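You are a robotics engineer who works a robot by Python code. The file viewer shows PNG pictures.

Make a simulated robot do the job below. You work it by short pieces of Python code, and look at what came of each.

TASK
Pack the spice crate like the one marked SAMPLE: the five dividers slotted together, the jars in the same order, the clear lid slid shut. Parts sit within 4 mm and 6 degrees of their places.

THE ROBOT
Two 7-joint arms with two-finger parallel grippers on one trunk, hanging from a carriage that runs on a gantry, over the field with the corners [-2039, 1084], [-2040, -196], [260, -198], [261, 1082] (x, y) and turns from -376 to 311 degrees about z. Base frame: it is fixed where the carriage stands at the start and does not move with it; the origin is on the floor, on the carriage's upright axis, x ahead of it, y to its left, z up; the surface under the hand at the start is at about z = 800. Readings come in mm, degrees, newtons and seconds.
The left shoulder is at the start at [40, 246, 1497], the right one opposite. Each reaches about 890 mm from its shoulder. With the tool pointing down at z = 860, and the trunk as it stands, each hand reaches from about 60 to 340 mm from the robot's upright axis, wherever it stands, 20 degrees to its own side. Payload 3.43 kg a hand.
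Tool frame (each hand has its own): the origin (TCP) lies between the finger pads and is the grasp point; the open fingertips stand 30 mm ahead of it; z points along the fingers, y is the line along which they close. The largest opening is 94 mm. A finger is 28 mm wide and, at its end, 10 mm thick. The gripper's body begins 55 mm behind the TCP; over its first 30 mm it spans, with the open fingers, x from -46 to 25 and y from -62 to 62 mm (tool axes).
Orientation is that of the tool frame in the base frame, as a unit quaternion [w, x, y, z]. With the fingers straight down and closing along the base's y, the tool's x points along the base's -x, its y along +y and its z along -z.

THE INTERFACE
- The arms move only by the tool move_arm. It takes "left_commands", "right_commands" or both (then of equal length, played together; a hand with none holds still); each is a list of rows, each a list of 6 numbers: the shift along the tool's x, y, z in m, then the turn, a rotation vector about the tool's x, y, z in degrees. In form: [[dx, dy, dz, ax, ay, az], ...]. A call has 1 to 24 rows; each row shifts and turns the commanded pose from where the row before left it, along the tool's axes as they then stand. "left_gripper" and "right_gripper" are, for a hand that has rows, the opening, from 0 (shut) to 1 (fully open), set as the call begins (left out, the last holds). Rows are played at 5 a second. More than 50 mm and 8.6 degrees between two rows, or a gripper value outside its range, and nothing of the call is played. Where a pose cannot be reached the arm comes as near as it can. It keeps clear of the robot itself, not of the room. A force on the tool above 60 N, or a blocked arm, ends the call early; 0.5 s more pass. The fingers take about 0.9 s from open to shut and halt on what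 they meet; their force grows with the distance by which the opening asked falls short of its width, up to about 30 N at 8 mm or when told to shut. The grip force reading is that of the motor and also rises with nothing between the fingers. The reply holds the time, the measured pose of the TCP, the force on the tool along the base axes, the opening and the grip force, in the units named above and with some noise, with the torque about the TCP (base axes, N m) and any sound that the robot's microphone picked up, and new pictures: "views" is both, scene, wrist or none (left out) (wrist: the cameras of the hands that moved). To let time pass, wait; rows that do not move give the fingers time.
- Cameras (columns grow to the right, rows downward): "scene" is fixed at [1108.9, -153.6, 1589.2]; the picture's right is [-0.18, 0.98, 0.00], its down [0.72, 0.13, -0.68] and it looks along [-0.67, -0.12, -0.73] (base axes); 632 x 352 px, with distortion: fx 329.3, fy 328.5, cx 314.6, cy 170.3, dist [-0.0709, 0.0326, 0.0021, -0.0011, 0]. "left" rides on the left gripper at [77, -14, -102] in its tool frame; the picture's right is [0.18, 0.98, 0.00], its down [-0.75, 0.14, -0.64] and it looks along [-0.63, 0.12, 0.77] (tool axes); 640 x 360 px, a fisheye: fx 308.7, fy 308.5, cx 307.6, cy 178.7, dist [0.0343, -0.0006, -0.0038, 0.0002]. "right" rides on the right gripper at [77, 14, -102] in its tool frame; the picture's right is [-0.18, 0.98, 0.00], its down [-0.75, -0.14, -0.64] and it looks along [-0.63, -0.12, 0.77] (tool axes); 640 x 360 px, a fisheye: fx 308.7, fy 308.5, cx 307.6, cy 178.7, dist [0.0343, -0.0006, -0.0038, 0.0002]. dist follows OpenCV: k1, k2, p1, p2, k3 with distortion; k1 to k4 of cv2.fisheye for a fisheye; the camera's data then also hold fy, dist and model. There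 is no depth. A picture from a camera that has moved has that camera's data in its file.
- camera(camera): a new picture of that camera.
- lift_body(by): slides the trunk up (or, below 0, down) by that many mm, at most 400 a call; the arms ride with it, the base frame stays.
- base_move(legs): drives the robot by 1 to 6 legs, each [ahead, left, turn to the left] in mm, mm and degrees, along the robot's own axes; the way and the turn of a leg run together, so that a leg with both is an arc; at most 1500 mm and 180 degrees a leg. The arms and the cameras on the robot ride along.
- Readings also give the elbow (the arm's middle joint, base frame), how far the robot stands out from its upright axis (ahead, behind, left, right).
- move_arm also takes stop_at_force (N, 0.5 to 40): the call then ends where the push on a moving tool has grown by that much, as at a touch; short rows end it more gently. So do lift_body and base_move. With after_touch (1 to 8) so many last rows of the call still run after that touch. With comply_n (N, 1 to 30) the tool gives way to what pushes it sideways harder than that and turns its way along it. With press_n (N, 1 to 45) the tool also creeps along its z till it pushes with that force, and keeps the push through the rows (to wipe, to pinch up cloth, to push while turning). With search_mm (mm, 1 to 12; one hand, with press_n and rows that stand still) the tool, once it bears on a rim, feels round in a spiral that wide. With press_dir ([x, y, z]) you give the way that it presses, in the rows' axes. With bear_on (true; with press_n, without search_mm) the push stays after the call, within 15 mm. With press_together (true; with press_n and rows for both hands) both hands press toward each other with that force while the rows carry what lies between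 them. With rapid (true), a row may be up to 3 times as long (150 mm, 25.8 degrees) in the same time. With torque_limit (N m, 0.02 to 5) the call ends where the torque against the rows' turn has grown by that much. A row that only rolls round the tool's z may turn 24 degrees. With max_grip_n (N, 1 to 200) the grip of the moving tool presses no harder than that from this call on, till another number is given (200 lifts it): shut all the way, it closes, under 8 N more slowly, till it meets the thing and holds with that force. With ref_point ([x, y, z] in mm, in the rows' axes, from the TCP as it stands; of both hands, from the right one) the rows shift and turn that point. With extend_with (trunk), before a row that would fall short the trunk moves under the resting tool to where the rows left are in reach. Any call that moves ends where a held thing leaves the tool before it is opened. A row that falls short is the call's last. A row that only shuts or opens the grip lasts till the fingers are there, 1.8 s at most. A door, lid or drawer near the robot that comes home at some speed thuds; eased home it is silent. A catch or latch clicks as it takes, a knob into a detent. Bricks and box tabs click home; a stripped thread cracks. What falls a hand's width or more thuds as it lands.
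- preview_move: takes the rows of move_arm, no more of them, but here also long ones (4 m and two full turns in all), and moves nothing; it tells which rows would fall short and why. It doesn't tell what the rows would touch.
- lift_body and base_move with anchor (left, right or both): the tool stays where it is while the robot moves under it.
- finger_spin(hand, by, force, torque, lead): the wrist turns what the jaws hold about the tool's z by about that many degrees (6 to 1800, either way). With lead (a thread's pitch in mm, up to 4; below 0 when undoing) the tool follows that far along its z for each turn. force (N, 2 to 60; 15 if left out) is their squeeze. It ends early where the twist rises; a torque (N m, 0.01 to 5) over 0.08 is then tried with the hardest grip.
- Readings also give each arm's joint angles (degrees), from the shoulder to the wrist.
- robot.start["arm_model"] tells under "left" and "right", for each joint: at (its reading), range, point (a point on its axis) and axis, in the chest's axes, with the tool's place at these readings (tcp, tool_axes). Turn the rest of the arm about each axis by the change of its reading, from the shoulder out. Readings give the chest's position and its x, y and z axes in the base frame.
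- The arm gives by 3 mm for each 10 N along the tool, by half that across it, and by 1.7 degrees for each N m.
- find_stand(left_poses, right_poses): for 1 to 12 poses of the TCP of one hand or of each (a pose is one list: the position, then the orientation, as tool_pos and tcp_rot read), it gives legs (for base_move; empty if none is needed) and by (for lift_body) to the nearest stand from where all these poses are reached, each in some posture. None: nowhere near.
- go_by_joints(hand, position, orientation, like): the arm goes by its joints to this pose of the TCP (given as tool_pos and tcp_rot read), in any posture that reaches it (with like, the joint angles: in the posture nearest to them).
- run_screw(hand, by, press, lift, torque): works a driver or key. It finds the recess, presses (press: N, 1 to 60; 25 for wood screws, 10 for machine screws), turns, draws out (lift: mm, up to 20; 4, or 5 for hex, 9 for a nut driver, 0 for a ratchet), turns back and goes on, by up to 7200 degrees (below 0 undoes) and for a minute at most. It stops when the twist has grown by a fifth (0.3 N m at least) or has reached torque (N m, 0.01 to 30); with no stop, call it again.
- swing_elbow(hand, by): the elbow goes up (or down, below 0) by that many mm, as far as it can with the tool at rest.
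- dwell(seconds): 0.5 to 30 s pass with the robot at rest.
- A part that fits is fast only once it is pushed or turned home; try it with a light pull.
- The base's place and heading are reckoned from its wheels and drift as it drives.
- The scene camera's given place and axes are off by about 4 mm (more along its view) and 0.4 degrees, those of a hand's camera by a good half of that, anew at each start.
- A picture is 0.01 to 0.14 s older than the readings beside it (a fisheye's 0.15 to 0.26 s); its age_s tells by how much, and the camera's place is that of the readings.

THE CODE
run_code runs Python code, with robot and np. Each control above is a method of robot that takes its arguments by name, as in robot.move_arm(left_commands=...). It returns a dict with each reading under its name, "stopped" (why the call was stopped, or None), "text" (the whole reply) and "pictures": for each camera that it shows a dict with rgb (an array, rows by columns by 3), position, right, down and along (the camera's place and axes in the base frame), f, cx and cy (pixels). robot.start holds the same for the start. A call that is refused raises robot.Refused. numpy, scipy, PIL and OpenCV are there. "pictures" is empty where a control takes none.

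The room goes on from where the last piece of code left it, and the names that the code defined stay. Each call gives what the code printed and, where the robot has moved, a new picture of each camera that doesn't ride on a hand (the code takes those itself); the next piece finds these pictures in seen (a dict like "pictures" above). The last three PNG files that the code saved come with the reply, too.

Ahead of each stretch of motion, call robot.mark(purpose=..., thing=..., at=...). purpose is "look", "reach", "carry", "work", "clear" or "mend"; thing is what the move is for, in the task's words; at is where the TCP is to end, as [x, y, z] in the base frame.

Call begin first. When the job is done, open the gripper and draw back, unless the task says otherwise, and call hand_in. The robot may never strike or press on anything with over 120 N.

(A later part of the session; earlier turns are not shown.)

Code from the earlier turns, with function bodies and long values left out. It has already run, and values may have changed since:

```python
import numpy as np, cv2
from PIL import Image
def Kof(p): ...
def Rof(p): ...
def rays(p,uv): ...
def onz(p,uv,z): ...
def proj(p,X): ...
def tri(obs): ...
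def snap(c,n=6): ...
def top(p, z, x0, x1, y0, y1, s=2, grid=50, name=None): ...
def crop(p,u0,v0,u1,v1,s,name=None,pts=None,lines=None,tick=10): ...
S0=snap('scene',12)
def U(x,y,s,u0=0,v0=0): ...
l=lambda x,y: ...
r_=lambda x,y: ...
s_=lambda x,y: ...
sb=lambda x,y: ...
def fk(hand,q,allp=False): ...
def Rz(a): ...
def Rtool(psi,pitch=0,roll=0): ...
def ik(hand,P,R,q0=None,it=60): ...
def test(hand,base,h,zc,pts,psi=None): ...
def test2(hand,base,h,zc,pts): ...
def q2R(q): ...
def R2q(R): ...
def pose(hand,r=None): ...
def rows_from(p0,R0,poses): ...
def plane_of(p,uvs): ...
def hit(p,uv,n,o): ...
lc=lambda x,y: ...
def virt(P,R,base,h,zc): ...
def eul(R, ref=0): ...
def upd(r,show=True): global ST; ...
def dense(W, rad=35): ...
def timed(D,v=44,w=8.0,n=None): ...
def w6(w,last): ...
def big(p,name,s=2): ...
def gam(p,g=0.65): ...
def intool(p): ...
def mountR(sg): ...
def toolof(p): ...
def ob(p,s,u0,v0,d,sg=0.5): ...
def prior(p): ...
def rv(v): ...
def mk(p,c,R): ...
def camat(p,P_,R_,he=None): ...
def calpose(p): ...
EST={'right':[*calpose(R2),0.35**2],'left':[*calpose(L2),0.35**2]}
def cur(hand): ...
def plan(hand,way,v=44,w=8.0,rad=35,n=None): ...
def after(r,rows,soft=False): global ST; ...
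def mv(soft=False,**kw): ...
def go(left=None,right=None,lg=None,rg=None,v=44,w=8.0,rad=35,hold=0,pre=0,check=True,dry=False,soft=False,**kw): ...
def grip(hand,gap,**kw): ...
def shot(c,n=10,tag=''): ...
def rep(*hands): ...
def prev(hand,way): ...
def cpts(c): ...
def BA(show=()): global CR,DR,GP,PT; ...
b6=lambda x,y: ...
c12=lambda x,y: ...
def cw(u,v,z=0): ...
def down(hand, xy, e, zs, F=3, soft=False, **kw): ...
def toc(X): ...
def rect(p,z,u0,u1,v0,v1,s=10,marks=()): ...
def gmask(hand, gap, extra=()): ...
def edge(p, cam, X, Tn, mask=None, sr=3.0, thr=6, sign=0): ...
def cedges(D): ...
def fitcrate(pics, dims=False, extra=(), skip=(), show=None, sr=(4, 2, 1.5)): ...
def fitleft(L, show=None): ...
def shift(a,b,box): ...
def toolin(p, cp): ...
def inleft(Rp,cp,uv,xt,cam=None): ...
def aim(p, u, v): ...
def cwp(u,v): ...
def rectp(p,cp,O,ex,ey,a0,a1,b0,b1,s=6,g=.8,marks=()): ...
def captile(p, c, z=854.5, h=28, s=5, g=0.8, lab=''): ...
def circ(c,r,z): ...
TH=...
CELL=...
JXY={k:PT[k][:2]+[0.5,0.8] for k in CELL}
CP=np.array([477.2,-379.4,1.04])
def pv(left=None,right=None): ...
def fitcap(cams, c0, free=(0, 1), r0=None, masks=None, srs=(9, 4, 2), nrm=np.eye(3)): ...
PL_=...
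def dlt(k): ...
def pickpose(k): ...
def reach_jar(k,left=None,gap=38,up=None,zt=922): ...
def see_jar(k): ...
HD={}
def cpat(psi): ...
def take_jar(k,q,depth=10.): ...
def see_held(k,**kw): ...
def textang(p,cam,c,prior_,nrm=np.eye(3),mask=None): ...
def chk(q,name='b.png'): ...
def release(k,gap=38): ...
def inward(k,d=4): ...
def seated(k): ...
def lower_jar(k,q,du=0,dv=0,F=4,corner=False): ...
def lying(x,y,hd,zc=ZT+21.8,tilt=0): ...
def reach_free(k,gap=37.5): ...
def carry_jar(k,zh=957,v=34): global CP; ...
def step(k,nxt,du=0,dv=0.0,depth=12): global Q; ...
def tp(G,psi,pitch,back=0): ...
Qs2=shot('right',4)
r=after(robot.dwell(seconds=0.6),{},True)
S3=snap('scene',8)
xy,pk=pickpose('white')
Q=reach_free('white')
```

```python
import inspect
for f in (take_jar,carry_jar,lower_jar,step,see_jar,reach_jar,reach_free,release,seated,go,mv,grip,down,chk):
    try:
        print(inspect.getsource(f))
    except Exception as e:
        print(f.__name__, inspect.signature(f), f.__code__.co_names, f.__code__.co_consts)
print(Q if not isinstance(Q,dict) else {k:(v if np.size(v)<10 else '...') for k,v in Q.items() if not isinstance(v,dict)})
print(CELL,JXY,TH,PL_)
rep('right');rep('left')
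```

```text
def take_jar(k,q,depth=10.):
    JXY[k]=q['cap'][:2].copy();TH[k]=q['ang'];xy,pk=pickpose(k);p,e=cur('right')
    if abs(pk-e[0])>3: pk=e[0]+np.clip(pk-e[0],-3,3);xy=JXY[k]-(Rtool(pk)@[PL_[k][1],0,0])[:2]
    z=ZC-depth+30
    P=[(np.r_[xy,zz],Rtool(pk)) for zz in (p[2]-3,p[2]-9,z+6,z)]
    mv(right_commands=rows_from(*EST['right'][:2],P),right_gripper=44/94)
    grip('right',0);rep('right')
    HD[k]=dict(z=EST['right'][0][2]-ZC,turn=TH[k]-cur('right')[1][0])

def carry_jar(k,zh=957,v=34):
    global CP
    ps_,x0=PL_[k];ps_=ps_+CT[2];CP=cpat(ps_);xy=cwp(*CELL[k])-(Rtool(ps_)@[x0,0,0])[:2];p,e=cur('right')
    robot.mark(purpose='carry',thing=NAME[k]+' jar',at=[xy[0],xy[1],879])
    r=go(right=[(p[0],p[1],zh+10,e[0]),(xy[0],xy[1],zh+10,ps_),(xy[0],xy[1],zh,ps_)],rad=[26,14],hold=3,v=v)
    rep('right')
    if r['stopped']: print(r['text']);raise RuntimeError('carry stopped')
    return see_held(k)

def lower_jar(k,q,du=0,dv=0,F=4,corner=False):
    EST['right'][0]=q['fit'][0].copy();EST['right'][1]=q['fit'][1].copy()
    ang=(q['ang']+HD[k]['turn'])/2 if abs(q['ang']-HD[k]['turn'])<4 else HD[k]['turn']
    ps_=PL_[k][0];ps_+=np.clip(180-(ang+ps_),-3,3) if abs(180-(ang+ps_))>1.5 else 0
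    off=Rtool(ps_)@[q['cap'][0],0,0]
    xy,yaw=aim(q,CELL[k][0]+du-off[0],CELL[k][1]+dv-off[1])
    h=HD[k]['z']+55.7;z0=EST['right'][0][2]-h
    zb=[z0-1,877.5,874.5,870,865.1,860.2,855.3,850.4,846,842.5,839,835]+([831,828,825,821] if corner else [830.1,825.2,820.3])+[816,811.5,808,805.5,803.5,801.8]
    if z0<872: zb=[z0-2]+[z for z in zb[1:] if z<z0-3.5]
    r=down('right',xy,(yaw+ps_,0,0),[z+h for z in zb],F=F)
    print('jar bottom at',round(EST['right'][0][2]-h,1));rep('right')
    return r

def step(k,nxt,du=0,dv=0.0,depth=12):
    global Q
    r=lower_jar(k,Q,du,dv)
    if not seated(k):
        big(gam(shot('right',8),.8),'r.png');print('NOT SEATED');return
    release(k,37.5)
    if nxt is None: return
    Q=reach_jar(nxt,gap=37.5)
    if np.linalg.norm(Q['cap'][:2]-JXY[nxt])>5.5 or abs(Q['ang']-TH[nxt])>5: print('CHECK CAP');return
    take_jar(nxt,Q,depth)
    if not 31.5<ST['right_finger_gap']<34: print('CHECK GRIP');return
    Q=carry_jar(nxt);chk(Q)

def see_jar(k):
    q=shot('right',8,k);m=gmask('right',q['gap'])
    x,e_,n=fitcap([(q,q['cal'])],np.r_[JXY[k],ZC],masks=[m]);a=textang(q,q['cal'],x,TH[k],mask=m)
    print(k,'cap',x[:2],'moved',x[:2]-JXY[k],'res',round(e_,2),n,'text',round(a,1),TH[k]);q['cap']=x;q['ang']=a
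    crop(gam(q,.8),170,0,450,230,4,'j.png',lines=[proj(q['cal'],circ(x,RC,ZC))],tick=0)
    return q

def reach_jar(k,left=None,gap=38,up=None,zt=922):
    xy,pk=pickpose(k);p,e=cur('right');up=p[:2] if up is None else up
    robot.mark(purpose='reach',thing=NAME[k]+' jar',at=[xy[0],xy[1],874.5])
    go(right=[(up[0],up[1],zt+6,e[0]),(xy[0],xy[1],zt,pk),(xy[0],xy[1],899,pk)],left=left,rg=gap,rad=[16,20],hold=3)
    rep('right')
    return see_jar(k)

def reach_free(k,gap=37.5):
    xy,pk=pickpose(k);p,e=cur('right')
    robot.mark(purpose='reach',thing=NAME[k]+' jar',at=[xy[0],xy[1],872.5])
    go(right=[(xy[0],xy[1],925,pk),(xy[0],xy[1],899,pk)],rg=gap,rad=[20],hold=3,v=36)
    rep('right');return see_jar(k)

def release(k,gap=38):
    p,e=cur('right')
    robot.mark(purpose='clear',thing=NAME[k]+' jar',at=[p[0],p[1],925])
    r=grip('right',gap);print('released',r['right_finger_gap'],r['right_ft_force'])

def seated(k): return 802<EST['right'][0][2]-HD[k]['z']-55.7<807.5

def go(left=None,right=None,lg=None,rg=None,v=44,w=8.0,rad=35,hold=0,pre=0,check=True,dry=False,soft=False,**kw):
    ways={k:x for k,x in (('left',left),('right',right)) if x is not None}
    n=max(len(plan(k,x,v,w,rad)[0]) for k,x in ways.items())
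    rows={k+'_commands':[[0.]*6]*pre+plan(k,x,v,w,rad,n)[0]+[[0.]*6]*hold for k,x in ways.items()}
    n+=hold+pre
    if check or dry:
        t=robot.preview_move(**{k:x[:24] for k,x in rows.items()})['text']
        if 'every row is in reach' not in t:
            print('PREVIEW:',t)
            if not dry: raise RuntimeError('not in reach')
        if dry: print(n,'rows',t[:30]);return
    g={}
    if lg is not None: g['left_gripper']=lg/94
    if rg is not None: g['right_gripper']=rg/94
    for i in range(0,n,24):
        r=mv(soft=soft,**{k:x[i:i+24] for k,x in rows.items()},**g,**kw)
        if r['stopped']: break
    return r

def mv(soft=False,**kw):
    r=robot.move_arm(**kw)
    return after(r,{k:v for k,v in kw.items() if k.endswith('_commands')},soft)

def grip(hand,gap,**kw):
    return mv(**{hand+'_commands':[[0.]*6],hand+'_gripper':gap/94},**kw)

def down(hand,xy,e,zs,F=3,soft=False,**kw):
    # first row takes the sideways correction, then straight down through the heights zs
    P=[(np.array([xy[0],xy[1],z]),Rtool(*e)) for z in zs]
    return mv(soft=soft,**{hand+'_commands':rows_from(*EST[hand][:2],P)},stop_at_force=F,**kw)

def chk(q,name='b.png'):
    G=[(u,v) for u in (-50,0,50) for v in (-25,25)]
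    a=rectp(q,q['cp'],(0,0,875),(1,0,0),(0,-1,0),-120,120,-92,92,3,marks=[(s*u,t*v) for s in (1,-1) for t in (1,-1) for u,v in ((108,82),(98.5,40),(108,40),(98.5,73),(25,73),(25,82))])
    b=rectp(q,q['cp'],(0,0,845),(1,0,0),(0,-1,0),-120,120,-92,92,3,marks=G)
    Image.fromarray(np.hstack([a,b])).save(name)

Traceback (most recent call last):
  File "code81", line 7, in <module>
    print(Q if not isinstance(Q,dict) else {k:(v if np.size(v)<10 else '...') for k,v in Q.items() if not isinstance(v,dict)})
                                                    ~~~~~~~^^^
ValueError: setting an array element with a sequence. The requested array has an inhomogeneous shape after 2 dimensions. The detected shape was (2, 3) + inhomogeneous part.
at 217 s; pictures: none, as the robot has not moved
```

```python
print(Q['cap'],Q['ang'])
print(CELL,JXY,TH,PL_,HD)
rep('right');rep('left')
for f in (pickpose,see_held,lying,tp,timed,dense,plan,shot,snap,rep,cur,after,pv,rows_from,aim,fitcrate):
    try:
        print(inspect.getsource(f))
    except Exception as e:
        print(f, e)
S4=snap('scene',8)
big(S4,'s.png')
```

```text
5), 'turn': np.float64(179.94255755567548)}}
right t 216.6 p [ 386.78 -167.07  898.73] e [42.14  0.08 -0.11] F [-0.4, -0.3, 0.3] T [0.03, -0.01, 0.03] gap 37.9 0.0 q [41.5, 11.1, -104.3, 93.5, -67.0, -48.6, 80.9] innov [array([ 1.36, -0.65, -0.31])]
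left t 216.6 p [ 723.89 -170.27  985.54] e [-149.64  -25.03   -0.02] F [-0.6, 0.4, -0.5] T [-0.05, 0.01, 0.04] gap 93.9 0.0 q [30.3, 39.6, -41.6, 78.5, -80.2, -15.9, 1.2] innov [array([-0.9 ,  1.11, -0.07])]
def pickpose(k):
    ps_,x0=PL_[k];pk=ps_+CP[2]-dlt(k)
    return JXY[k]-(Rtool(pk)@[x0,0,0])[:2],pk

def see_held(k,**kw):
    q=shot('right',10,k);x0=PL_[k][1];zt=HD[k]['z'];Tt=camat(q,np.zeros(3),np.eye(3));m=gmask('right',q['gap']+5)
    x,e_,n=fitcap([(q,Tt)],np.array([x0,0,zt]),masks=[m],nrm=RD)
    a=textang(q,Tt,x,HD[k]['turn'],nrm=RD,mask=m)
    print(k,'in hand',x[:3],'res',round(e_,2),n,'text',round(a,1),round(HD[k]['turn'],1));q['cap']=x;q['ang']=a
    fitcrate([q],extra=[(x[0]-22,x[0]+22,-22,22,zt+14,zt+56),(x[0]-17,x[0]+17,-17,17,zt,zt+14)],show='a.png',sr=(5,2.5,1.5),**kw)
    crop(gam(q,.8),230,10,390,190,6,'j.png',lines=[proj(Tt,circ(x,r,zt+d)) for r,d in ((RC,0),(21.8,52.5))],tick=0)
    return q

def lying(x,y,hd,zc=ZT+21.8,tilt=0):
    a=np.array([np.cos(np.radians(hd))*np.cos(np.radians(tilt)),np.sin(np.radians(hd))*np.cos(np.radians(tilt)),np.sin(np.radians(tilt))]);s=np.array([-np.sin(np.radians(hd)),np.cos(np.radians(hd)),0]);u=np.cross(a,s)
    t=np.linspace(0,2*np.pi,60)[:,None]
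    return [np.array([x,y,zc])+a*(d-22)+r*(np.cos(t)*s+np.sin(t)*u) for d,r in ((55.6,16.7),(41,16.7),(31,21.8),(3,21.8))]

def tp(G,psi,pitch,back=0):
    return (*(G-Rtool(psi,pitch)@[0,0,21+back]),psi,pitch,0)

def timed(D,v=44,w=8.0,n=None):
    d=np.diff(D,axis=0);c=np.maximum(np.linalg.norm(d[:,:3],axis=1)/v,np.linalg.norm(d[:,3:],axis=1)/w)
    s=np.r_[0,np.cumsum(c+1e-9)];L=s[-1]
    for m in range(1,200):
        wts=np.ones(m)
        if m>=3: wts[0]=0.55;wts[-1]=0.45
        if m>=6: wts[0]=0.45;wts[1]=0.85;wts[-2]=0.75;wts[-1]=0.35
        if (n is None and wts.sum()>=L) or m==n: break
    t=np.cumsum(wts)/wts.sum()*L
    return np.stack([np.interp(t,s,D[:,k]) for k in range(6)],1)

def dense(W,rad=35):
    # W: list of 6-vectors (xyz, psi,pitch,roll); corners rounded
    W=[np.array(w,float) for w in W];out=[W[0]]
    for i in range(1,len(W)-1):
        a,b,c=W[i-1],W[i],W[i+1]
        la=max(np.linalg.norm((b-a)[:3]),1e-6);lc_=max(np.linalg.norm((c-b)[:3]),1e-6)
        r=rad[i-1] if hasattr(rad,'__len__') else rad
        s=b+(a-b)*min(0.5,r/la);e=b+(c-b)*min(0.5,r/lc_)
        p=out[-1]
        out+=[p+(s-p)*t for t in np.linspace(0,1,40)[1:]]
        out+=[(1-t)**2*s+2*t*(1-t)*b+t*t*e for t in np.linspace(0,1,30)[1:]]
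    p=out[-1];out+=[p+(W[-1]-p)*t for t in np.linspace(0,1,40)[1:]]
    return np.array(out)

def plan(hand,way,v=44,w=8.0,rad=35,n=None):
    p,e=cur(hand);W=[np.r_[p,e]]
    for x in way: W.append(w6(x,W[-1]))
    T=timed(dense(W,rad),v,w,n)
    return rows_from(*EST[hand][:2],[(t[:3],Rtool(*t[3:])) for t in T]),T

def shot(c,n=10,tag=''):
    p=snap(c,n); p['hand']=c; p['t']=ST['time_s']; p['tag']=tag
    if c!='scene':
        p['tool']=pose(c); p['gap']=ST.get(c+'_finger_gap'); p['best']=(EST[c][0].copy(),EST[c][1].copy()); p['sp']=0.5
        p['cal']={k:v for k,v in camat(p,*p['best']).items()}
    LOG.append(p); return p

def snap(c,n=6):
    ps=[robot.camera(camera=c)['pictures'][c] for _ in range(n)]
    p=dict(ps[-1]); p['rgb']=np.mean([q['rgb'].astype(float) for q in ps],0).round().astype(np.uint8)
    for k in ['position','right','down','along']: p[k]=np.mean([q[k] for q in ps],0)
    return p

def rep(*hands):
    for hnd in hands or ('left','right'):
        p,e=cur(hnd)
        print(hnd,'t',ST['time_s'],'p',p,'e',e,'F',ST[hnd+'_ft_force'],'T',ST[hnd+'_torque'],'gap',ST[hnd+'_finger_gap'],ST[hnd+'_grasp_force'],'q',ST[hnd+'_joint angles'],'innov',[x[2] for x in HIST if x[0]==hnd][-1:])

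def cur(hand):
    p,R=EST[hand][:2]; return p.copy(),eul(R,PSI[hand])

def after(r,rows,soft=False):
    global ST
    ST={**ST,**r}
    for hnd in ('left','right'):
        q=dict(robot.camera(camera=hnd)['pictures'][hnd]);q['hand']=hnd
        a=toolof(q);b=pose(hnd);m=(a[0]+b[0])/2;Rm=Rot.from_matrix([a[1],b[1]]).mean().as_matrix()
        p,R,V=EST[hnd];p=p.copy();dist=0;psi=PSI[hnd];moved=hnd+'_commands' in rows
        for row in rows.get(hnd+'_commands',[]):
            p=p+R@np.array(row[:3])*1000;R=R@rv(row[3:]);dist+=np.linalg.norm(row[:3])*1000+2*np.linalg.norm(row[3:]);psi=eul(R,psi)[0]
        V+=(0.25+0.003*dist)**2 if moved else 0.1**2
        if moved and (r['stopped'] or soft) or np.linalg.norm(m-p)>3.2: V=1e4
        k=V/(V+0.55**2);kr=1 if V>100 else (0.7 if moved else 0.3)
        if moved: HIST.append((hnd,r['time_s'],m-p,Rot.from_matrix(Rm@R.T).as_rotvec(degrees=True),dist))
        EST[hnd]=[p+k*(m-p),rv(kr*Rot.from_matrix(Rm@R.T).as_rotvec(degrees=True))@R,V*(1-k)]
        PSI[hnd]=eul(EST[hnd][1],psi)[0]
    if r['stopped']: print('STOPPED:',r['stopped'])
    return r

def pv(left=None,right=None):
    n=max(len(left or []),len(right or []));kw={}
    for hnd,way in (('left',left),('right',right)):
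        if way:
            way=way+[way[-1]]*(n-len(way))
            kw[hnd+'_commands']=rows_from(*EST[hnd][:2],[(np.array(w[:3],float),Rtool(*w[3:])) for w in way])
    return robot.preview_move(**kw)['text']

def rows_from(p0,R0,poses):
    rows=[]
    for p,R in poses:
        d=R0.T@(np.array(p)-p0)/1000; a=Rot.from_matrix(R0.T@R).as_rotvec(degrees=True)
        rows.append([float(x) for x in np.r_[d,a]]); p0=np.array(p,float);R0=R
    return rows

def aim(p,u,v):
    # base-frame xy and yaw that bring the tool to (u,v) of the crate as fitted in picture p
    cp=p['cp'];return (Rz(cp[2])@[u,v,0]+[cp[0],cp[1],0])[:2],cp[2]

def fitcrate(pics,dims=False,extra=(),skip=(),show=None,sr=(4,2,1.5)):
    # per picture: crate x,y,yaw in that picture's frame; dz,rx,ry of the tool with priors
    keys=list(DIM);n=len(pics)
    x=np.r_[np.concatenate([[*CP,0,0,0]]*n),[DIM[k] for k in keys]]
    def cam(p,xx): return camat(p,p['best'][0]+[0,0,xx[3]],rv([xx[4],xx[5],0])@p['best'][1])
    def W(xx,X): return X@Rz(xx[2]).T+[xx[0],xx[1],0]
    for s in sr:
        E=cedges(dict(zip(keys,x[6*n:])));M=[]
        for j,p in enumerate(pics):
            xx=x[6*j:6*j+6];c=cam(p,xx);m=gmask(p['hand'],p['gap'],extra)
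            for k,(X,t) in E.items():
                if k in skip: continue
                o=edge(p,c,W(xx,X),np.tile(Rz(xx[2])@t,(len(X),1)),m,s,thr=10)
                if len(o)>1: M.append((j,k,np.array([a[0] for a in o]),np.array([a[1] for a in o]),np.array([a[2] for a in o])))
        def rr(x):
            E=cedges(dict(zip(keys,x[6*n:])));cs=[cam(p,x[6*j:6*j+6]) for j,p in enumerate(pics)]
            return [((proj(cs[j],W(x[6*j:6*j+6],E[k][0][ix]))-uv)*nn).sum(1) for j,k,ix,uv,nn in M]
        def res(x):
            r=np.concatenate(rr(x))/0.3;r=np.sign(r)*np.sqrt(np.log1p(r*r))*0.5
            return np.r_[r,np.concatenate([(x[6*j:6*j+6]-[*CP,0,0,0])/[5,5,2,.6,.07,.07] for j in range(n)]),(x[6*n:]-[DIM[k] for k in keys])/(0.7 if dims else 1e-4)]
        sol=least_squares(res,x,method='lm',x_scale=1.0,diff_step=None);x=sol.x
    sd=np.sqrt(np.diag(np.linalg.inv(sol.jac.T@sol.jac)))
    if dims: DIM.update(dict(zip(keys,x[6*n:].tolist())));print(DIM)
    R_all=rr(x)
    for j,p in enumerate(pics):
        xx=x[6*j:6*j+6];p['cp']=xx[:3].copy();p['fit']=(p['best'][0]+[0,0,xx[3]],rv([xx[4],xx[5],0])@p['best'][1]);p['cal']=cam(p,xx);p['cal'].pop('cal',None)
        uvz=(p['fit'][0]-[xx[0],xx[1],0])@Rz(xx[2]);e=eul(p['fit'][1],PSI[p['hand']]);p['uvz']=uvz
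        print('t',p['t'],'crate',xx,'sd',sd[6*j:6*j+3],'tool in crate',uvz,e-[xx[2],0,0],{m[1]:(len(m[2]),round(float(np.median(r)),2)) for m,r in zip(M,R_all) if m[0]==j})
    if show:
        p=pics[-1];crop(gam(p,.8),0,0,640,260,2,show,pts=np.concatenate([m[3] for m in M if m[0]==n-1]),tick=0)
at 217 s; pictures: s.png
```

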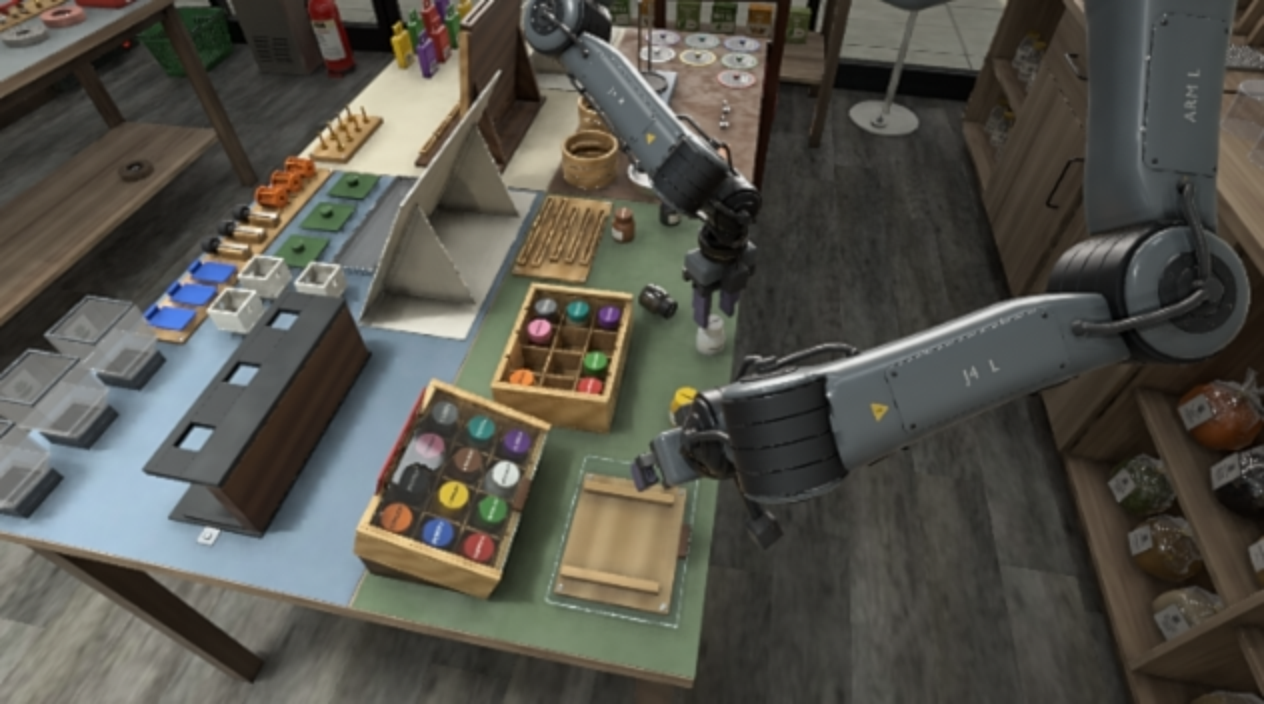

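```python
print(CELL,JXY,TH,PL_)
robot.mark(purpose='reach',thing='sea salt jar',at=[387.7,-165.6,872.7])
take_jar('white',Q,12)
Qa=shot('right',6)
p,e=cur('right')
robot.mark(purpose='carry',thing='sea salt jar',at=[449.5,-327.4,879])
r=mv(right_commands=rows_from(*EST['right'][:2],[(p+[0,0,2],Rtool(*e)),(p+[0,0,5],Rtool(*e))])+[[0.]*6]*4)
rep('right');print(r['text'])
Qb=shot('right',6)
Image.fromarray(np.hstack([np.array(Image.fromarray(q['rgb'][10:200,220:400]).resize((720,760),Image.BICUBIC)) for q in (Qa,Qb)])).save('j.png')
```

```text
{'grey': (-75, -50), 'pink': (-25, -50), 'black': (25, -50), 'orange': (75, -50), 'teal': (-75, 0), 'brown': (-25, 0), 'yellow': (25, 0), 'blue': (75, 0), 'purple': (-75, 50), 'white': (-25, 50), 'green': (25, 50), 'red': (75, 50)} {'grey': array([ 385.85, -244.62]), 'pink': array([ 290.25, -173.64]), 'black': array([ 250.92, -305.97]), 'orange': array([  50.75, -191.27]), 'teal': array([ 319.92, -381.23]), 'brown': array([ 132.1 , -359.06]), 'yellow': array([ 537.5, -188.3]), 'blue': array([  61.7, -278.6]), 'purple': array([ 294.75, -248.39]), 'white': array([ 385.6, -166.5]), 'green': array([ 202.93, -219.58]), 'red': array([ 212.74, -325.76])} {'brown': 4.7, 'red': np.float64(255.9430583514014), 'green': np.float64(169.03506131468623), 'black': np.float64(209.34327910709595), 'blue': 180, 'orange': np.float64(196.3668301367154), 'purple': np.float64(156.65167626083235), 'teal': np.float64(260.9837664245514), 'grey': np.float64(241.09770758596682), 'white': 132, 'yellow': 69.5, 'pink': np.float64(211.93018168345276)} {'grey': (45, 10.0), 'red': (45, -10.0), 'purple': (135, -10.0), 'orange': (135, 10.0), 'pink': (90, 0), 'black': (90, 0), 'green': (90, 0), 'white': (90, 0), 'teal': (0, 0), 'blue': (0, 0), 'yellow': (90, 0), 'brown':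 (135, 0)}
right t 218.9 p [ 385.84 -165.4   873.4 ] e [42.68 -0.37  0.1 ] F [-0.4, 0.2, 0.1] T [-0.02, -0.01, 0.02] gap 32.5 29.5 q [41.2, 10.5, -107.6, 89.5, -59.7, -47.5, 75.4] innov [array([-1.02,  0.23,  0.47])]
right t 220.2 p [ 386.12 -165.14  878.37] e [42.67 -0.41  0.11] F [-0.6, -0.4, 1.1] T [-0.02, 0.02, -0.02] gap 32.5 29.6 q [41.4, 10.6, -107.0, 90.2, -60.9, -47.7, 76.3] innov [array([ 0.7 ,  0.65, -0.06])]
time_s: 220.2
left_tool_pos: [724.1, -170.1, 985.8]
left_tcp_rot: [0.057, 0.942, 0.256, -0.209]
left_ft_force: [0.1, 0.5, -0.1]
left_mean force: [0.15, -0.19, -0.02]
left_torque: [-0.02, 0.01, -0.01]
left_finger_gap: 93.9
left_grasp_force: 0.1
left_joint angles: [30.3, 39.6, -41.6, 78.5, -80.2, -15.9, 1.2]
left_elbow: [707.2, 144.0, 1271.4]
right_tool_pos: [386.6, -164.7, 878.2]
right_tcp_rot: [0.004, -0.364, 0.931, 0.0]
right_ft_force: [-0.6, -0.4, 1.1]
right_mean force: [0.02, 0.2, -0.43]
right_torque: [-0.02, 0.02, -0.02]
right_finger_gap: 32.5
right_grasp_force: 29.6
right_joint angles: [41.4, 10.6, -107.0, 90.2, -60.9, -47.7, 76.3]
right_elbow: [233.0, -409.3, 1233.7]
right joints allow a turn about the tool's z of: [280.0, -280.0]
trunk travel left (down, up): [-649.0, 132.0]
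robot x, y, heading: [251.7, -29.2, -45.3]
stands out: [517.0, 94.0, 528.0, 348.0]
chest position: [252.8, -28.5, 1496.2]
chest axes: [[0.7051, -0.7091, 0.0], [0.7091, 0.7051, 0.0], [0.0, 0.0, 1.0]]
at 220 s; pictures: scene, j.png
```

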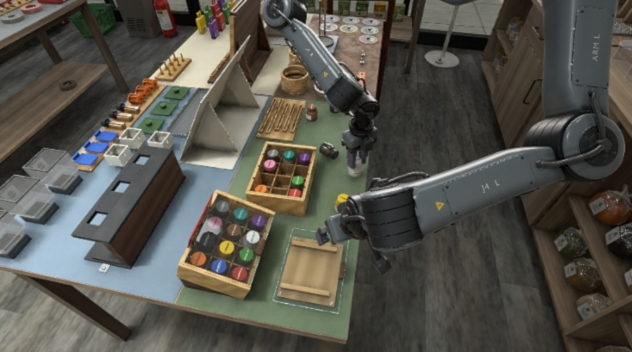

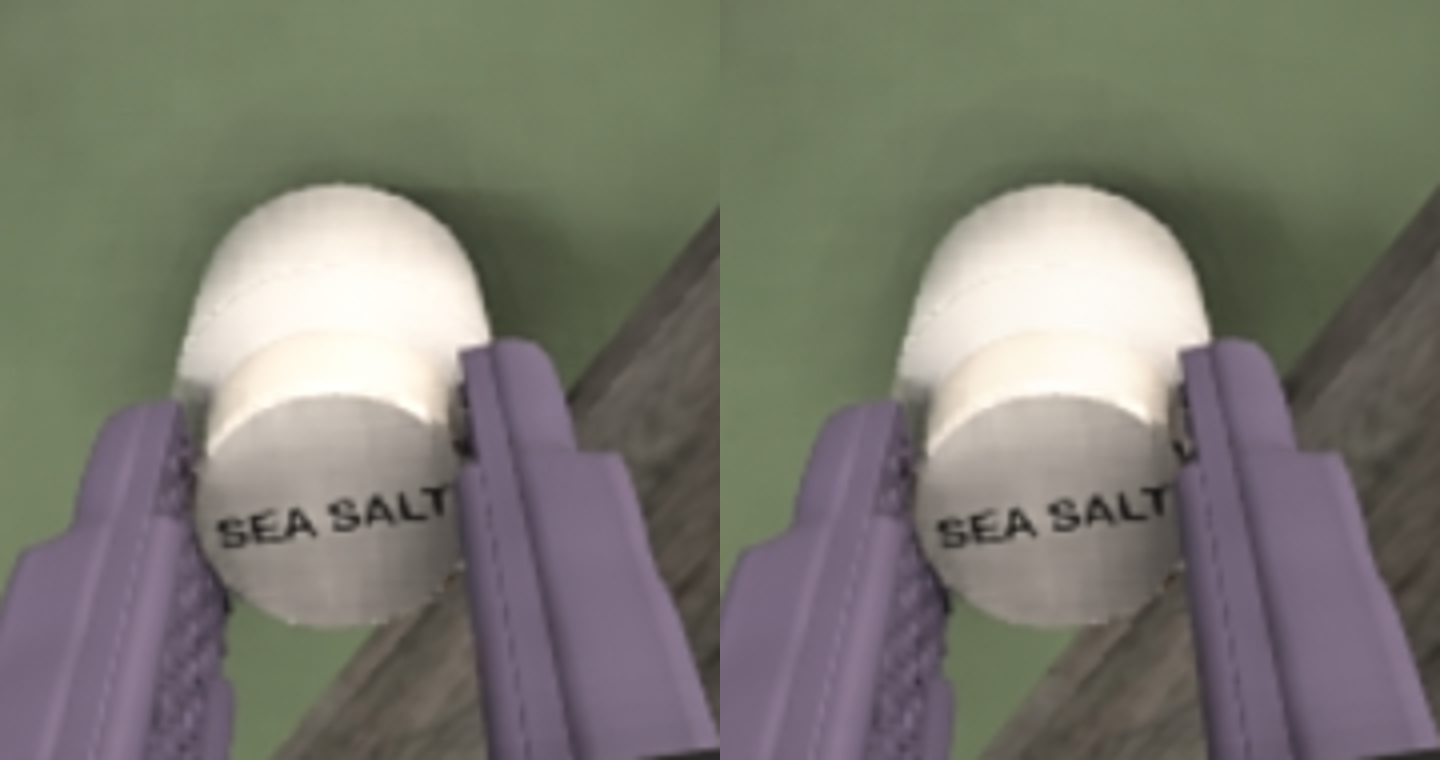

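```python
Q=carry_jar('white');chk(Q)
```

```text
STOPPED: stopped in row 8 (right hand): the held thing left the tool; the commanded pose is now the measured one
right t 222.2 p [ 418.17 -244.36  965.17] e [67.15  0.38 -0.24] F [0.6, -0.1, -0.1] T [0.03, 0.02, 0.02] gap 0.0 23.5 q [65.0, 12.3, -114.8, 102.9, -65.9, -30.3, 67.2] innov [array([-31.49,  81.54,   8.17])]
time_s: 222.2
left_tool_pos: [723.7, -169.4, 985.0]
left_tcp_rot: [0.057, 0.942, 0.256, -0.209]
left_ft_force: [-0.8, 0.5, 0.3]
left_torque: [0.04, -0.02, -0.02]
left_finger_gap: 93.9
left_grasp_force: 0.1
left_joint angles: [30.3, 39.6, -41.6, 78.6, -80.2, -15.9, 1.3]
left_elbow: [709.5, 146.4, 1272.2]
right_tool_pos: [418.5, -244.7, 965.3]
right_tcp_rot: [-0.004, -0.553, 0.833, 0.0]
right_ft_force: [0.6, -0.1, -0.1]
right_torque: [0.03, 0.02, 0.02]
right_finger_gap: 0.0
right_grasp_force: 23.5
right_joint angles: [65.0, 12.3, -114.8, 102.9, -65.9, -30.3, 67.2]
right_elbow: [284.4, -473.3, 1342.0]
right joints allow a turn about the tool's z of: [110.0, -260.0]
trunk travel left (down, up): [-649.0, 132.0]
robot x, y, heading: [251.7, -29.1, -45.3]
stands out: [517.0, 94.0, 528.0, 357.0]
chest position: [252.6, -28.4, 1494.6]
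chest axes: [[0.7052, -0.709, -0.0002], [0.709, 0.7052, 0.0001], [0.0, -0.0002, 1.0]]
stopped in row 8 (right hand): the held thing left the tool; the commanded pose is now the measured one
Traceback (most recent call last):
  File "code84", line 1, in <module>
    Q=carry_jar('white');chk(Q)
  File "code70", line 13, in carry_jar
    if r['stopped']: print(r['text']);raise RuntimeError('carry stopped')
                                      ^^^^^^^^^^^^^^^^^^^^^^^^^^^^^^^^^^^
RuntimeError: carry stopped
at 222 s; pictures: scene
```

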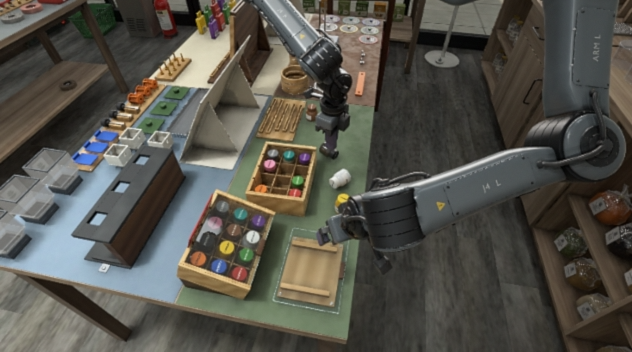

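```python
import linecache
print({k:(round(float(v['z']),1),round(float(v['turn']),1)) for k,v in HD.items()})
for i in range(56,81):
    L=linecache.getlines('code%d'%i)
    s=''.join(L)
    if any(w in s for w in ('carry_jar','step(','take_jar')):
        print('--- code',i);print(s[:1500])
S5=snap('scene',8);Qw=shot('right',8);Lw=shot('left',8)
crop(S5,250,110,400,230,7,'s.png',tick=0);big(gam(Qw,.8),'r.png');big(gam(Lw,.8),'l.png')
```

```text
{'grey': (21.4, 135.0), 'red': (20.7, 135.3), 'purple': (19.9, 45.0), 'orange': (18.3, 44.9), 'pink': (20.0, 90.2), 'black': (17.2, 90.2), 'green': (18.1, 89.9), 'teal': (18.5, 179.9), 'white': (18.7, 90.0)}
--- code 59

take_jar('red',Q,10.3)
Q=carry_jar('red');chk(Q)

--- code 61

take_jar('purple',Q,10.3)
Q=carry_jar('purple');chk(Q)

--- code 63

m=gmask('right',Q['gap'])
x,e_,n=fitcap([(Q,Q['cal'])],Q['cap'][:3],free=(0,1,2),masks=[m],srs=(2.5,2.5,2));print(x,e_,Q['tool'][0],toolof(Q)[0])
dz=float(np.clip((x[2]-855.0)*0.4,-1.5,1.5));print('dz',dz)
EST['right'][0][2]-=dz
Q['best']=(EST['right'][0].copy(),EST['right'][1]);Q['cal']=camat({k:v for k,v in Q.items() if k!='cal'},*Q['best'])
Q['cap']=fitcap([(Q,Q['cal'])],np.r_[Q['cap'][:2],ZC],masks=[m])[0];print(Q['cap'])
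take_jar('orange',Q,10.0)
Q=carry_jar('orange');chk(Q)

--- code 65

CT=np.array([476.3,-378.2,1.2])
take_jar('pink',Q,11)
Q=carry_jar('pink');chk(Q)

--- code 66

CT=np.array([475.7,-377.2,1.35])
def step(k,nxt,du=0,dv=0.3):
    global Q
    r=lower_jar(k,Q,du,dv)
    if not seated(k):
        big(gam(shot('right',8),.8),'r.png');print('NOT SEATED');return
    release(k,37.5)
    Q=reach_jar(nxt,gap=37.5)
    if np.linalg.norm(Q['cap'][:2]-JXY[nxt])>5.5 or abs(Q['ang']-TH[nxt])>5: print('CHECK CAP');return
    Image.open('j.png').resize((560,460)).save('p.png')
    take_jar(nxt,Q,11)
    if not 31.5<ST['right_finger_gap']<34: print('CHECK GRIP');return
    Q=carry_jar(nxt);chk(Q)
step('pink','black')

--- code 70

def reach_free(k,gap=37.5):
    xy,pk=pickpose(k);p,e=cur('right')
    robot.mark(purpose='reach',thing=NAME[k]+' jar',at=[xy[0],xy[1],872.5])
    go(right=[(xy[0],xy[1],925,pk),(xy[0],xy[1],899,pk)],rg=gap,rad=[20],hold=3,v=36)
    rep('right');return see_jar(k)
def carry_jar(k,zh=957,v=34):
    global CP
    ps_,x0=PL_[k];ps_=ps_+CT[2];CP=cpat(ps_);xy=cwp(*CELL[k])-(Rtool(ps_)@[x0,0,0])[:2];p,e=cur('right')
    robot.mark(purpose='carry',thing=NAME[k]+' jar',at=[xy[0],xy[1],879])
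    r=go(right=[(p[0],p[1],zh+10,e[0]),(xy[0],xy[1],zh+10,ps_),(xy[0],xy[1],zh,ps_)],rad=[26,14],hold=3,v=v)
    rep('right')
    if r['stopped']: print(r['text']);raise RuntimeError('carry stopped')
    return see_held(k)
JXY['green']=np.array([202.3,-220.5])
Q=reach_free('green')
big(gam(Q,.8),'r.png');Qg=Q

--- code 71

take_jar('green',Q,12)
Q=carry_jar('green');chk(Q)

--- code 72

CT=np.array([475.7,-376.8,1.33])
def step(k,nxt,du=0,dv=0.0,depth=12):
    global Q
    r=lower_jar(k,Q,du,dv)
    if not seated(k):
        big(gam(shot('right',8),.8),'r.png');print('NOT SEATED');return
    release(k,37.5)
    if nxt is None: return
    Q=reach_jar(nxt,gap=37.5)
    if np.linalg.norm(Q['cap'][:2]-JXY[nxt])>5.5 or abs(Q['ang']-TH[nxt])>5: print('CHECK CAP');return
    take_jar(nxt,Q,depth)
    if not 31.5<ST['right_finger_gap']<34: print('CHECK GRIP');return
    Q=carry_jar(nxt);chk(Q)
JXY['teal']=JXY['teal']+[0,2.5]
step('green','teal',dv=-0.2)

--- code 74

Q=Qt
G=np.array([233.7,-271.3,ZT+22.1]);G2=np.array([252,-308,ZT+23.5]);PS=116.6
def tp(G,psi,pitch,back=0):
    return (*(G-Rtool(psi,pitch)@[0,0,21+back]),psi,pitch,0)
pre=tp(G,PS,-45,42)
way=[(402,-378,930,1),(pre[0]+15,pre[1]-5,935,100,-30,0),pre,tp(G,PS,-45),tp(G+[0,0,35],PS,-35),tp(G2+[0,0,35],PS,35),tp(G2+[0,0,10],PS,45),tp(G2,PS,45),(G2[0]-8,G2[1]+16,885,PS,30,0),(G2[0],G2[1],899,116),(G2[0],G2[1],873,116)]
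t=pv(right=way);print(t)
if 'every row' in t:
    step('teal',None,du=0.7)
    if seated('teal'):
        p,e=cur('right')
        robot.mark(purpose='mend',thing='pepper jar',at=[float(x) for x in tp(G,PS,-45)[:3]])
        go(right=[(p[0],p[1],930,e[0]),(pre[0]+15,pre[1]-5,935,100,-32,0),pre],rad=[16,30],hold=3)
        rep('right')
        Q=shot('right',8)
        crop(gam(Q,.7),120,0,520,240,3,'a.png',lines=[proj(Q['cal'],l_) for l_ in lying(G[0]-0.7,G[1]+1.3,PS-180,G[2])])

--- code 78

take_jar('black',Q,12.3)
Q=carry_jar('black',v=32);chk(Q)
at 222 s; pictures: s.png, r.png, l.png
```

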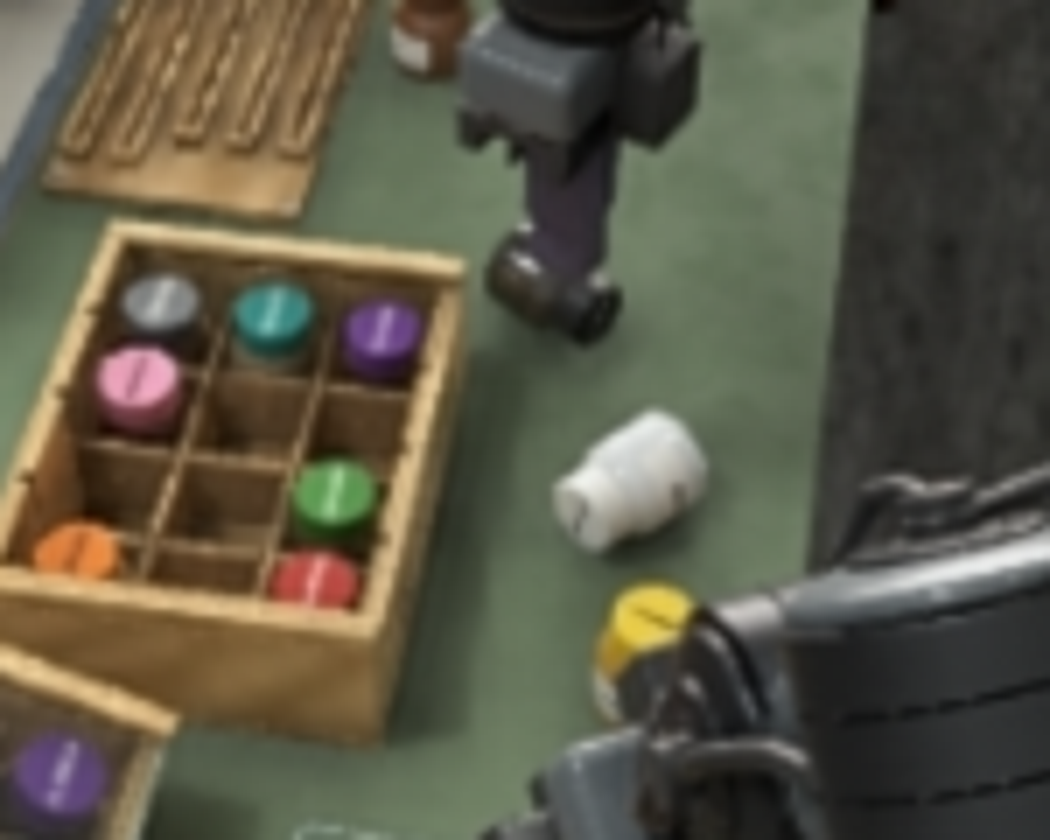

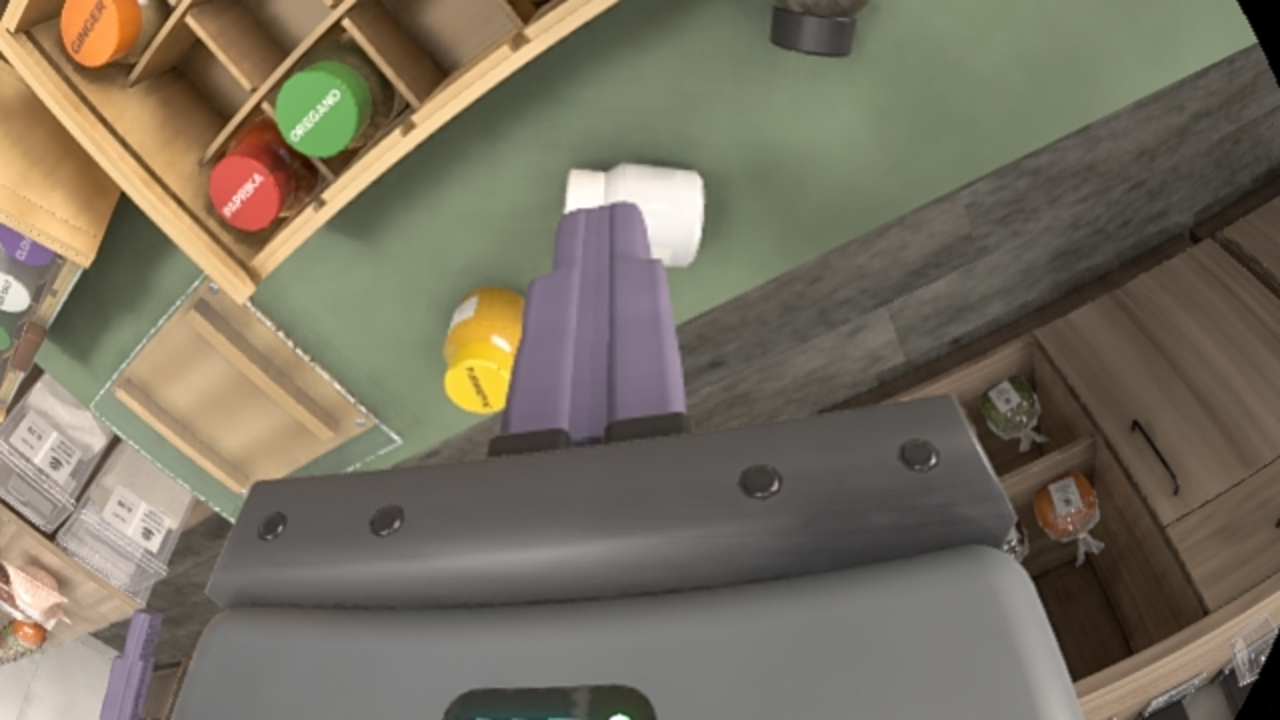

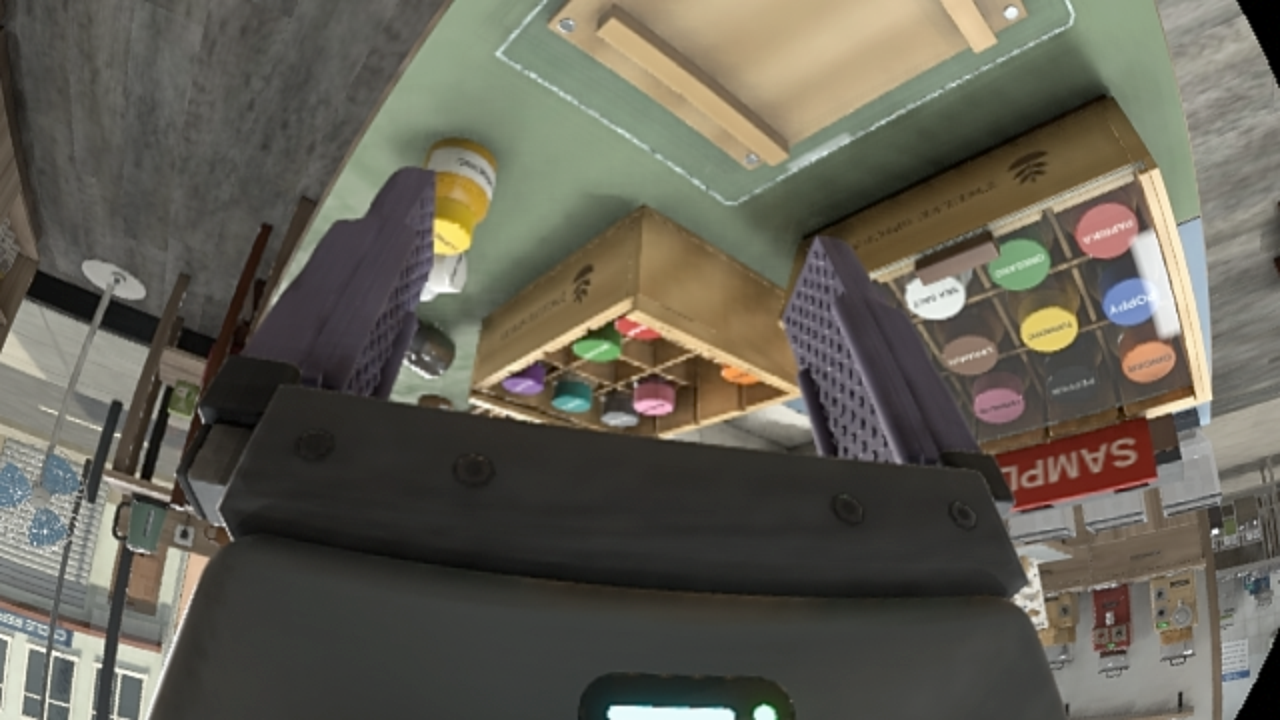

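```python
c=Qw['cal']
cs=mk(S5,S0['cal']['position'],Rof(S0['cal']))
for nm,uv in (('cap top centre',(568/2,210/2)),('bottom centre',(703/2,214/2))):
    print(nm,onz(c,uv,821))
print('black cap',onz(c,(812/2,30/2),830))
for nm,uv in (('w cap',(250+580/7,110+518/7)),('w bottom',(250+675/7,110+447/7)),('b cap',(250+598/7,110+318/7)),('b bot',(250+515/7,110+265/7))):
    print(nm,onz(cs,uv,821))
```

```text
cap top centre [[ 457.39 -218.9   821.  ]]
bottom centre [[ 408.56 -184.49  821.  ]]
black cap [[ 331.69 -236.28  830.  ]]
w cap [[ 464.79 -228.34  821.  ]]
w bottom [[ 415.73 -192.71  821.  ]]
b cap [[ 340.61 -238.48  821.  ]]
b bot [[ 311.85 -283.15  821.  ]]
at 222 s; pictures: none, as the robot has not moved
```

```python
LW=(428.3,-198.2,-35);LB=(316.5,-258,57)
a=crop(gam(Qw,.9),260,0,460,150,6,None,lines=[proj(c,l_) for l_ in lying(*LW)+lying(*LB)],tick=0)
Image.fromarray(a).save('r.png')
crop(S5,305,135,365,200,14,'s.png',lines=[proj(cs,l_) for l_ in lying(*LW)+lying(*LB)],tick=0)
crop(gam(Lw,.8),180,100,280,220,8,'l.png',lines=[proj(Lw['cal'],l_) for l_ in lying(*LW)+lying(*LB)],tick=0)
```

```text
at 222 s; pictures: r.png, s.png, l.png
```

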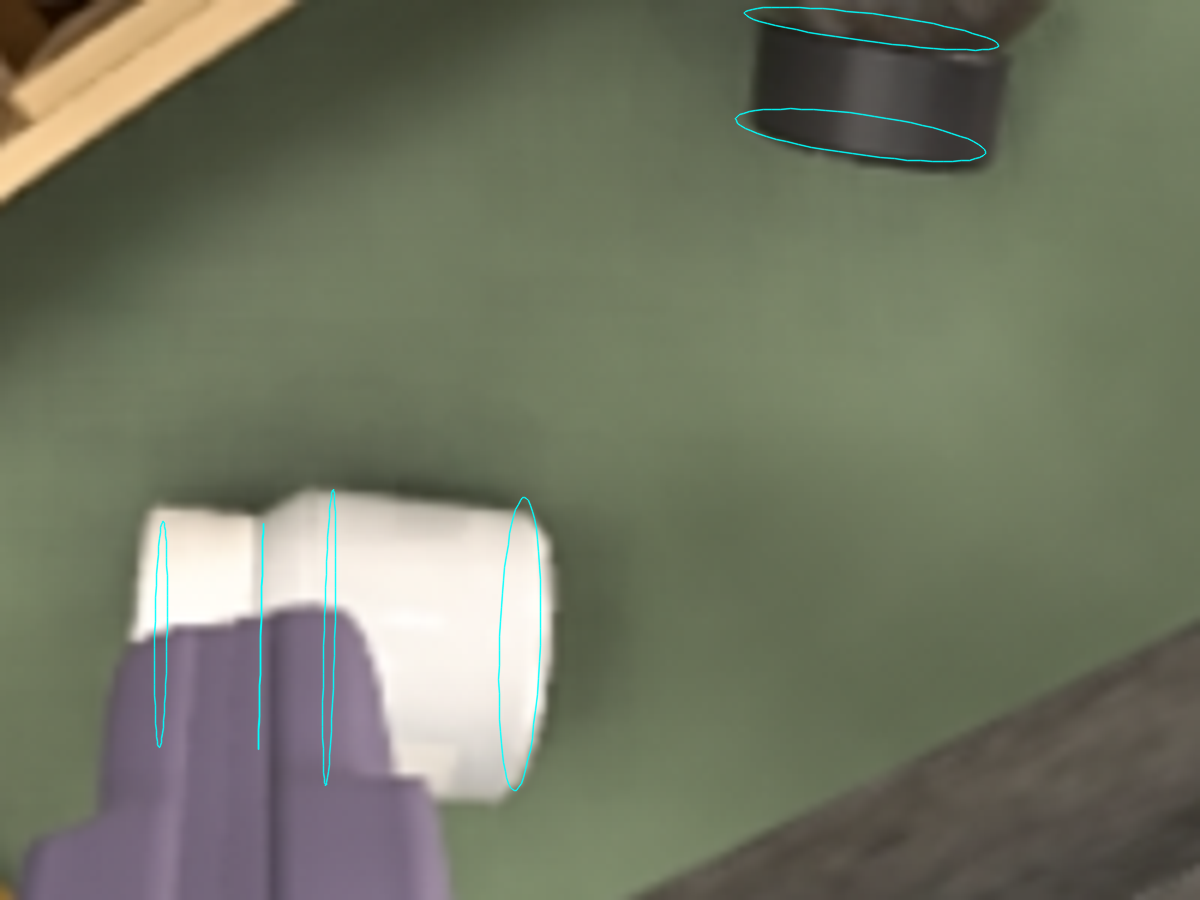

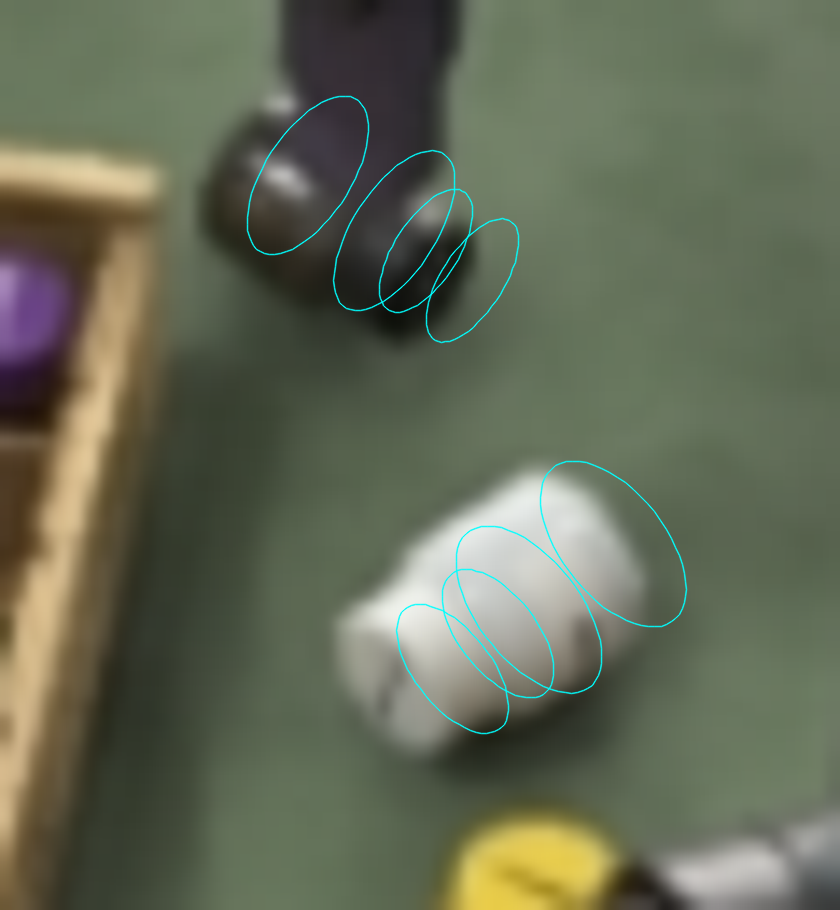

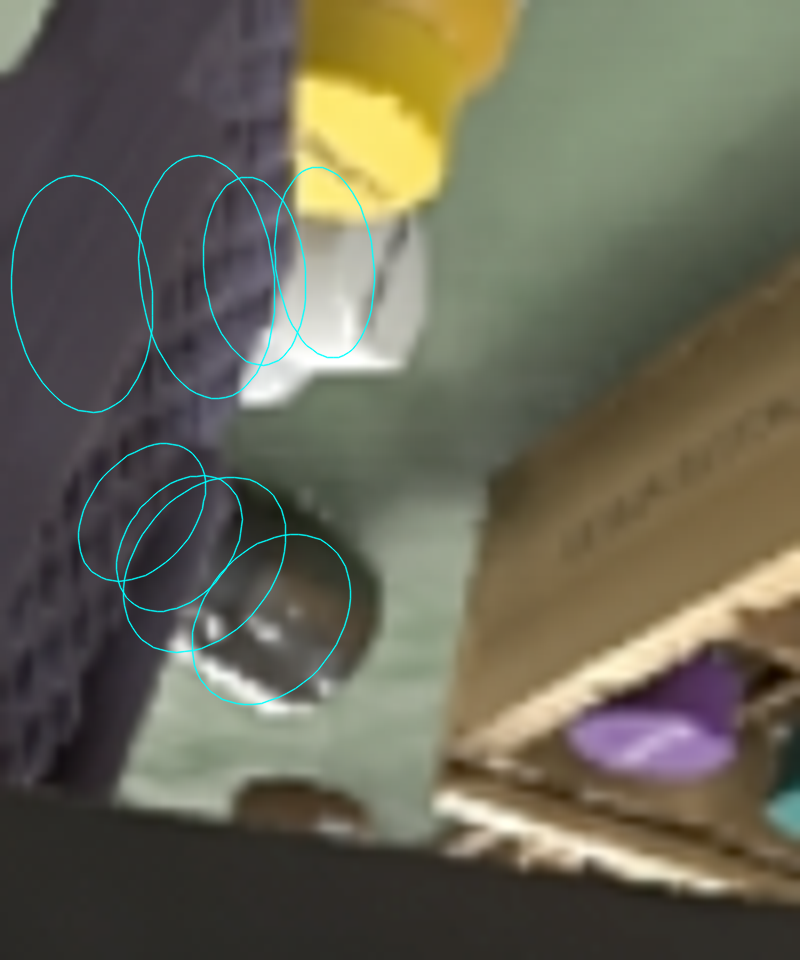

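```python
print(pickpose('yellow'),CP)
Q=reach_free('yellow')
Qy=Q
LW=(435,-207,-37);LB=(321,-266,57)
crop(gam(Q,.8),0,0,640,300,2,'r.png',lines=[proj(Q['cal'],l_) for l_ in lying(*LW)+lying(*LB)],tick=0)
```

```text
(array([ 537.5, -188.3]), np.float64(-20.500000000000043)) [ 475.82 -375.3     1.33]
right t 225.6 p [ 537.9  -188.15  898.72] e [-20.28   0.19  -0.09] F [0.3, 0.2, 0.3] T [0.03, -0.01, 0.02] gap 37.9 0.0 q [47.0, -6.0, -97.8, 62.5, -65.6, -35.9, 128.6] innov [array([ 0.46,  0.17, -0.33])]
yellow cap [ 539.55 -188.01] moved [2.05 0.29] res 0.49 58 text 69.5 69.5
at 226 s; pictures: scene, j.png, r.png
```

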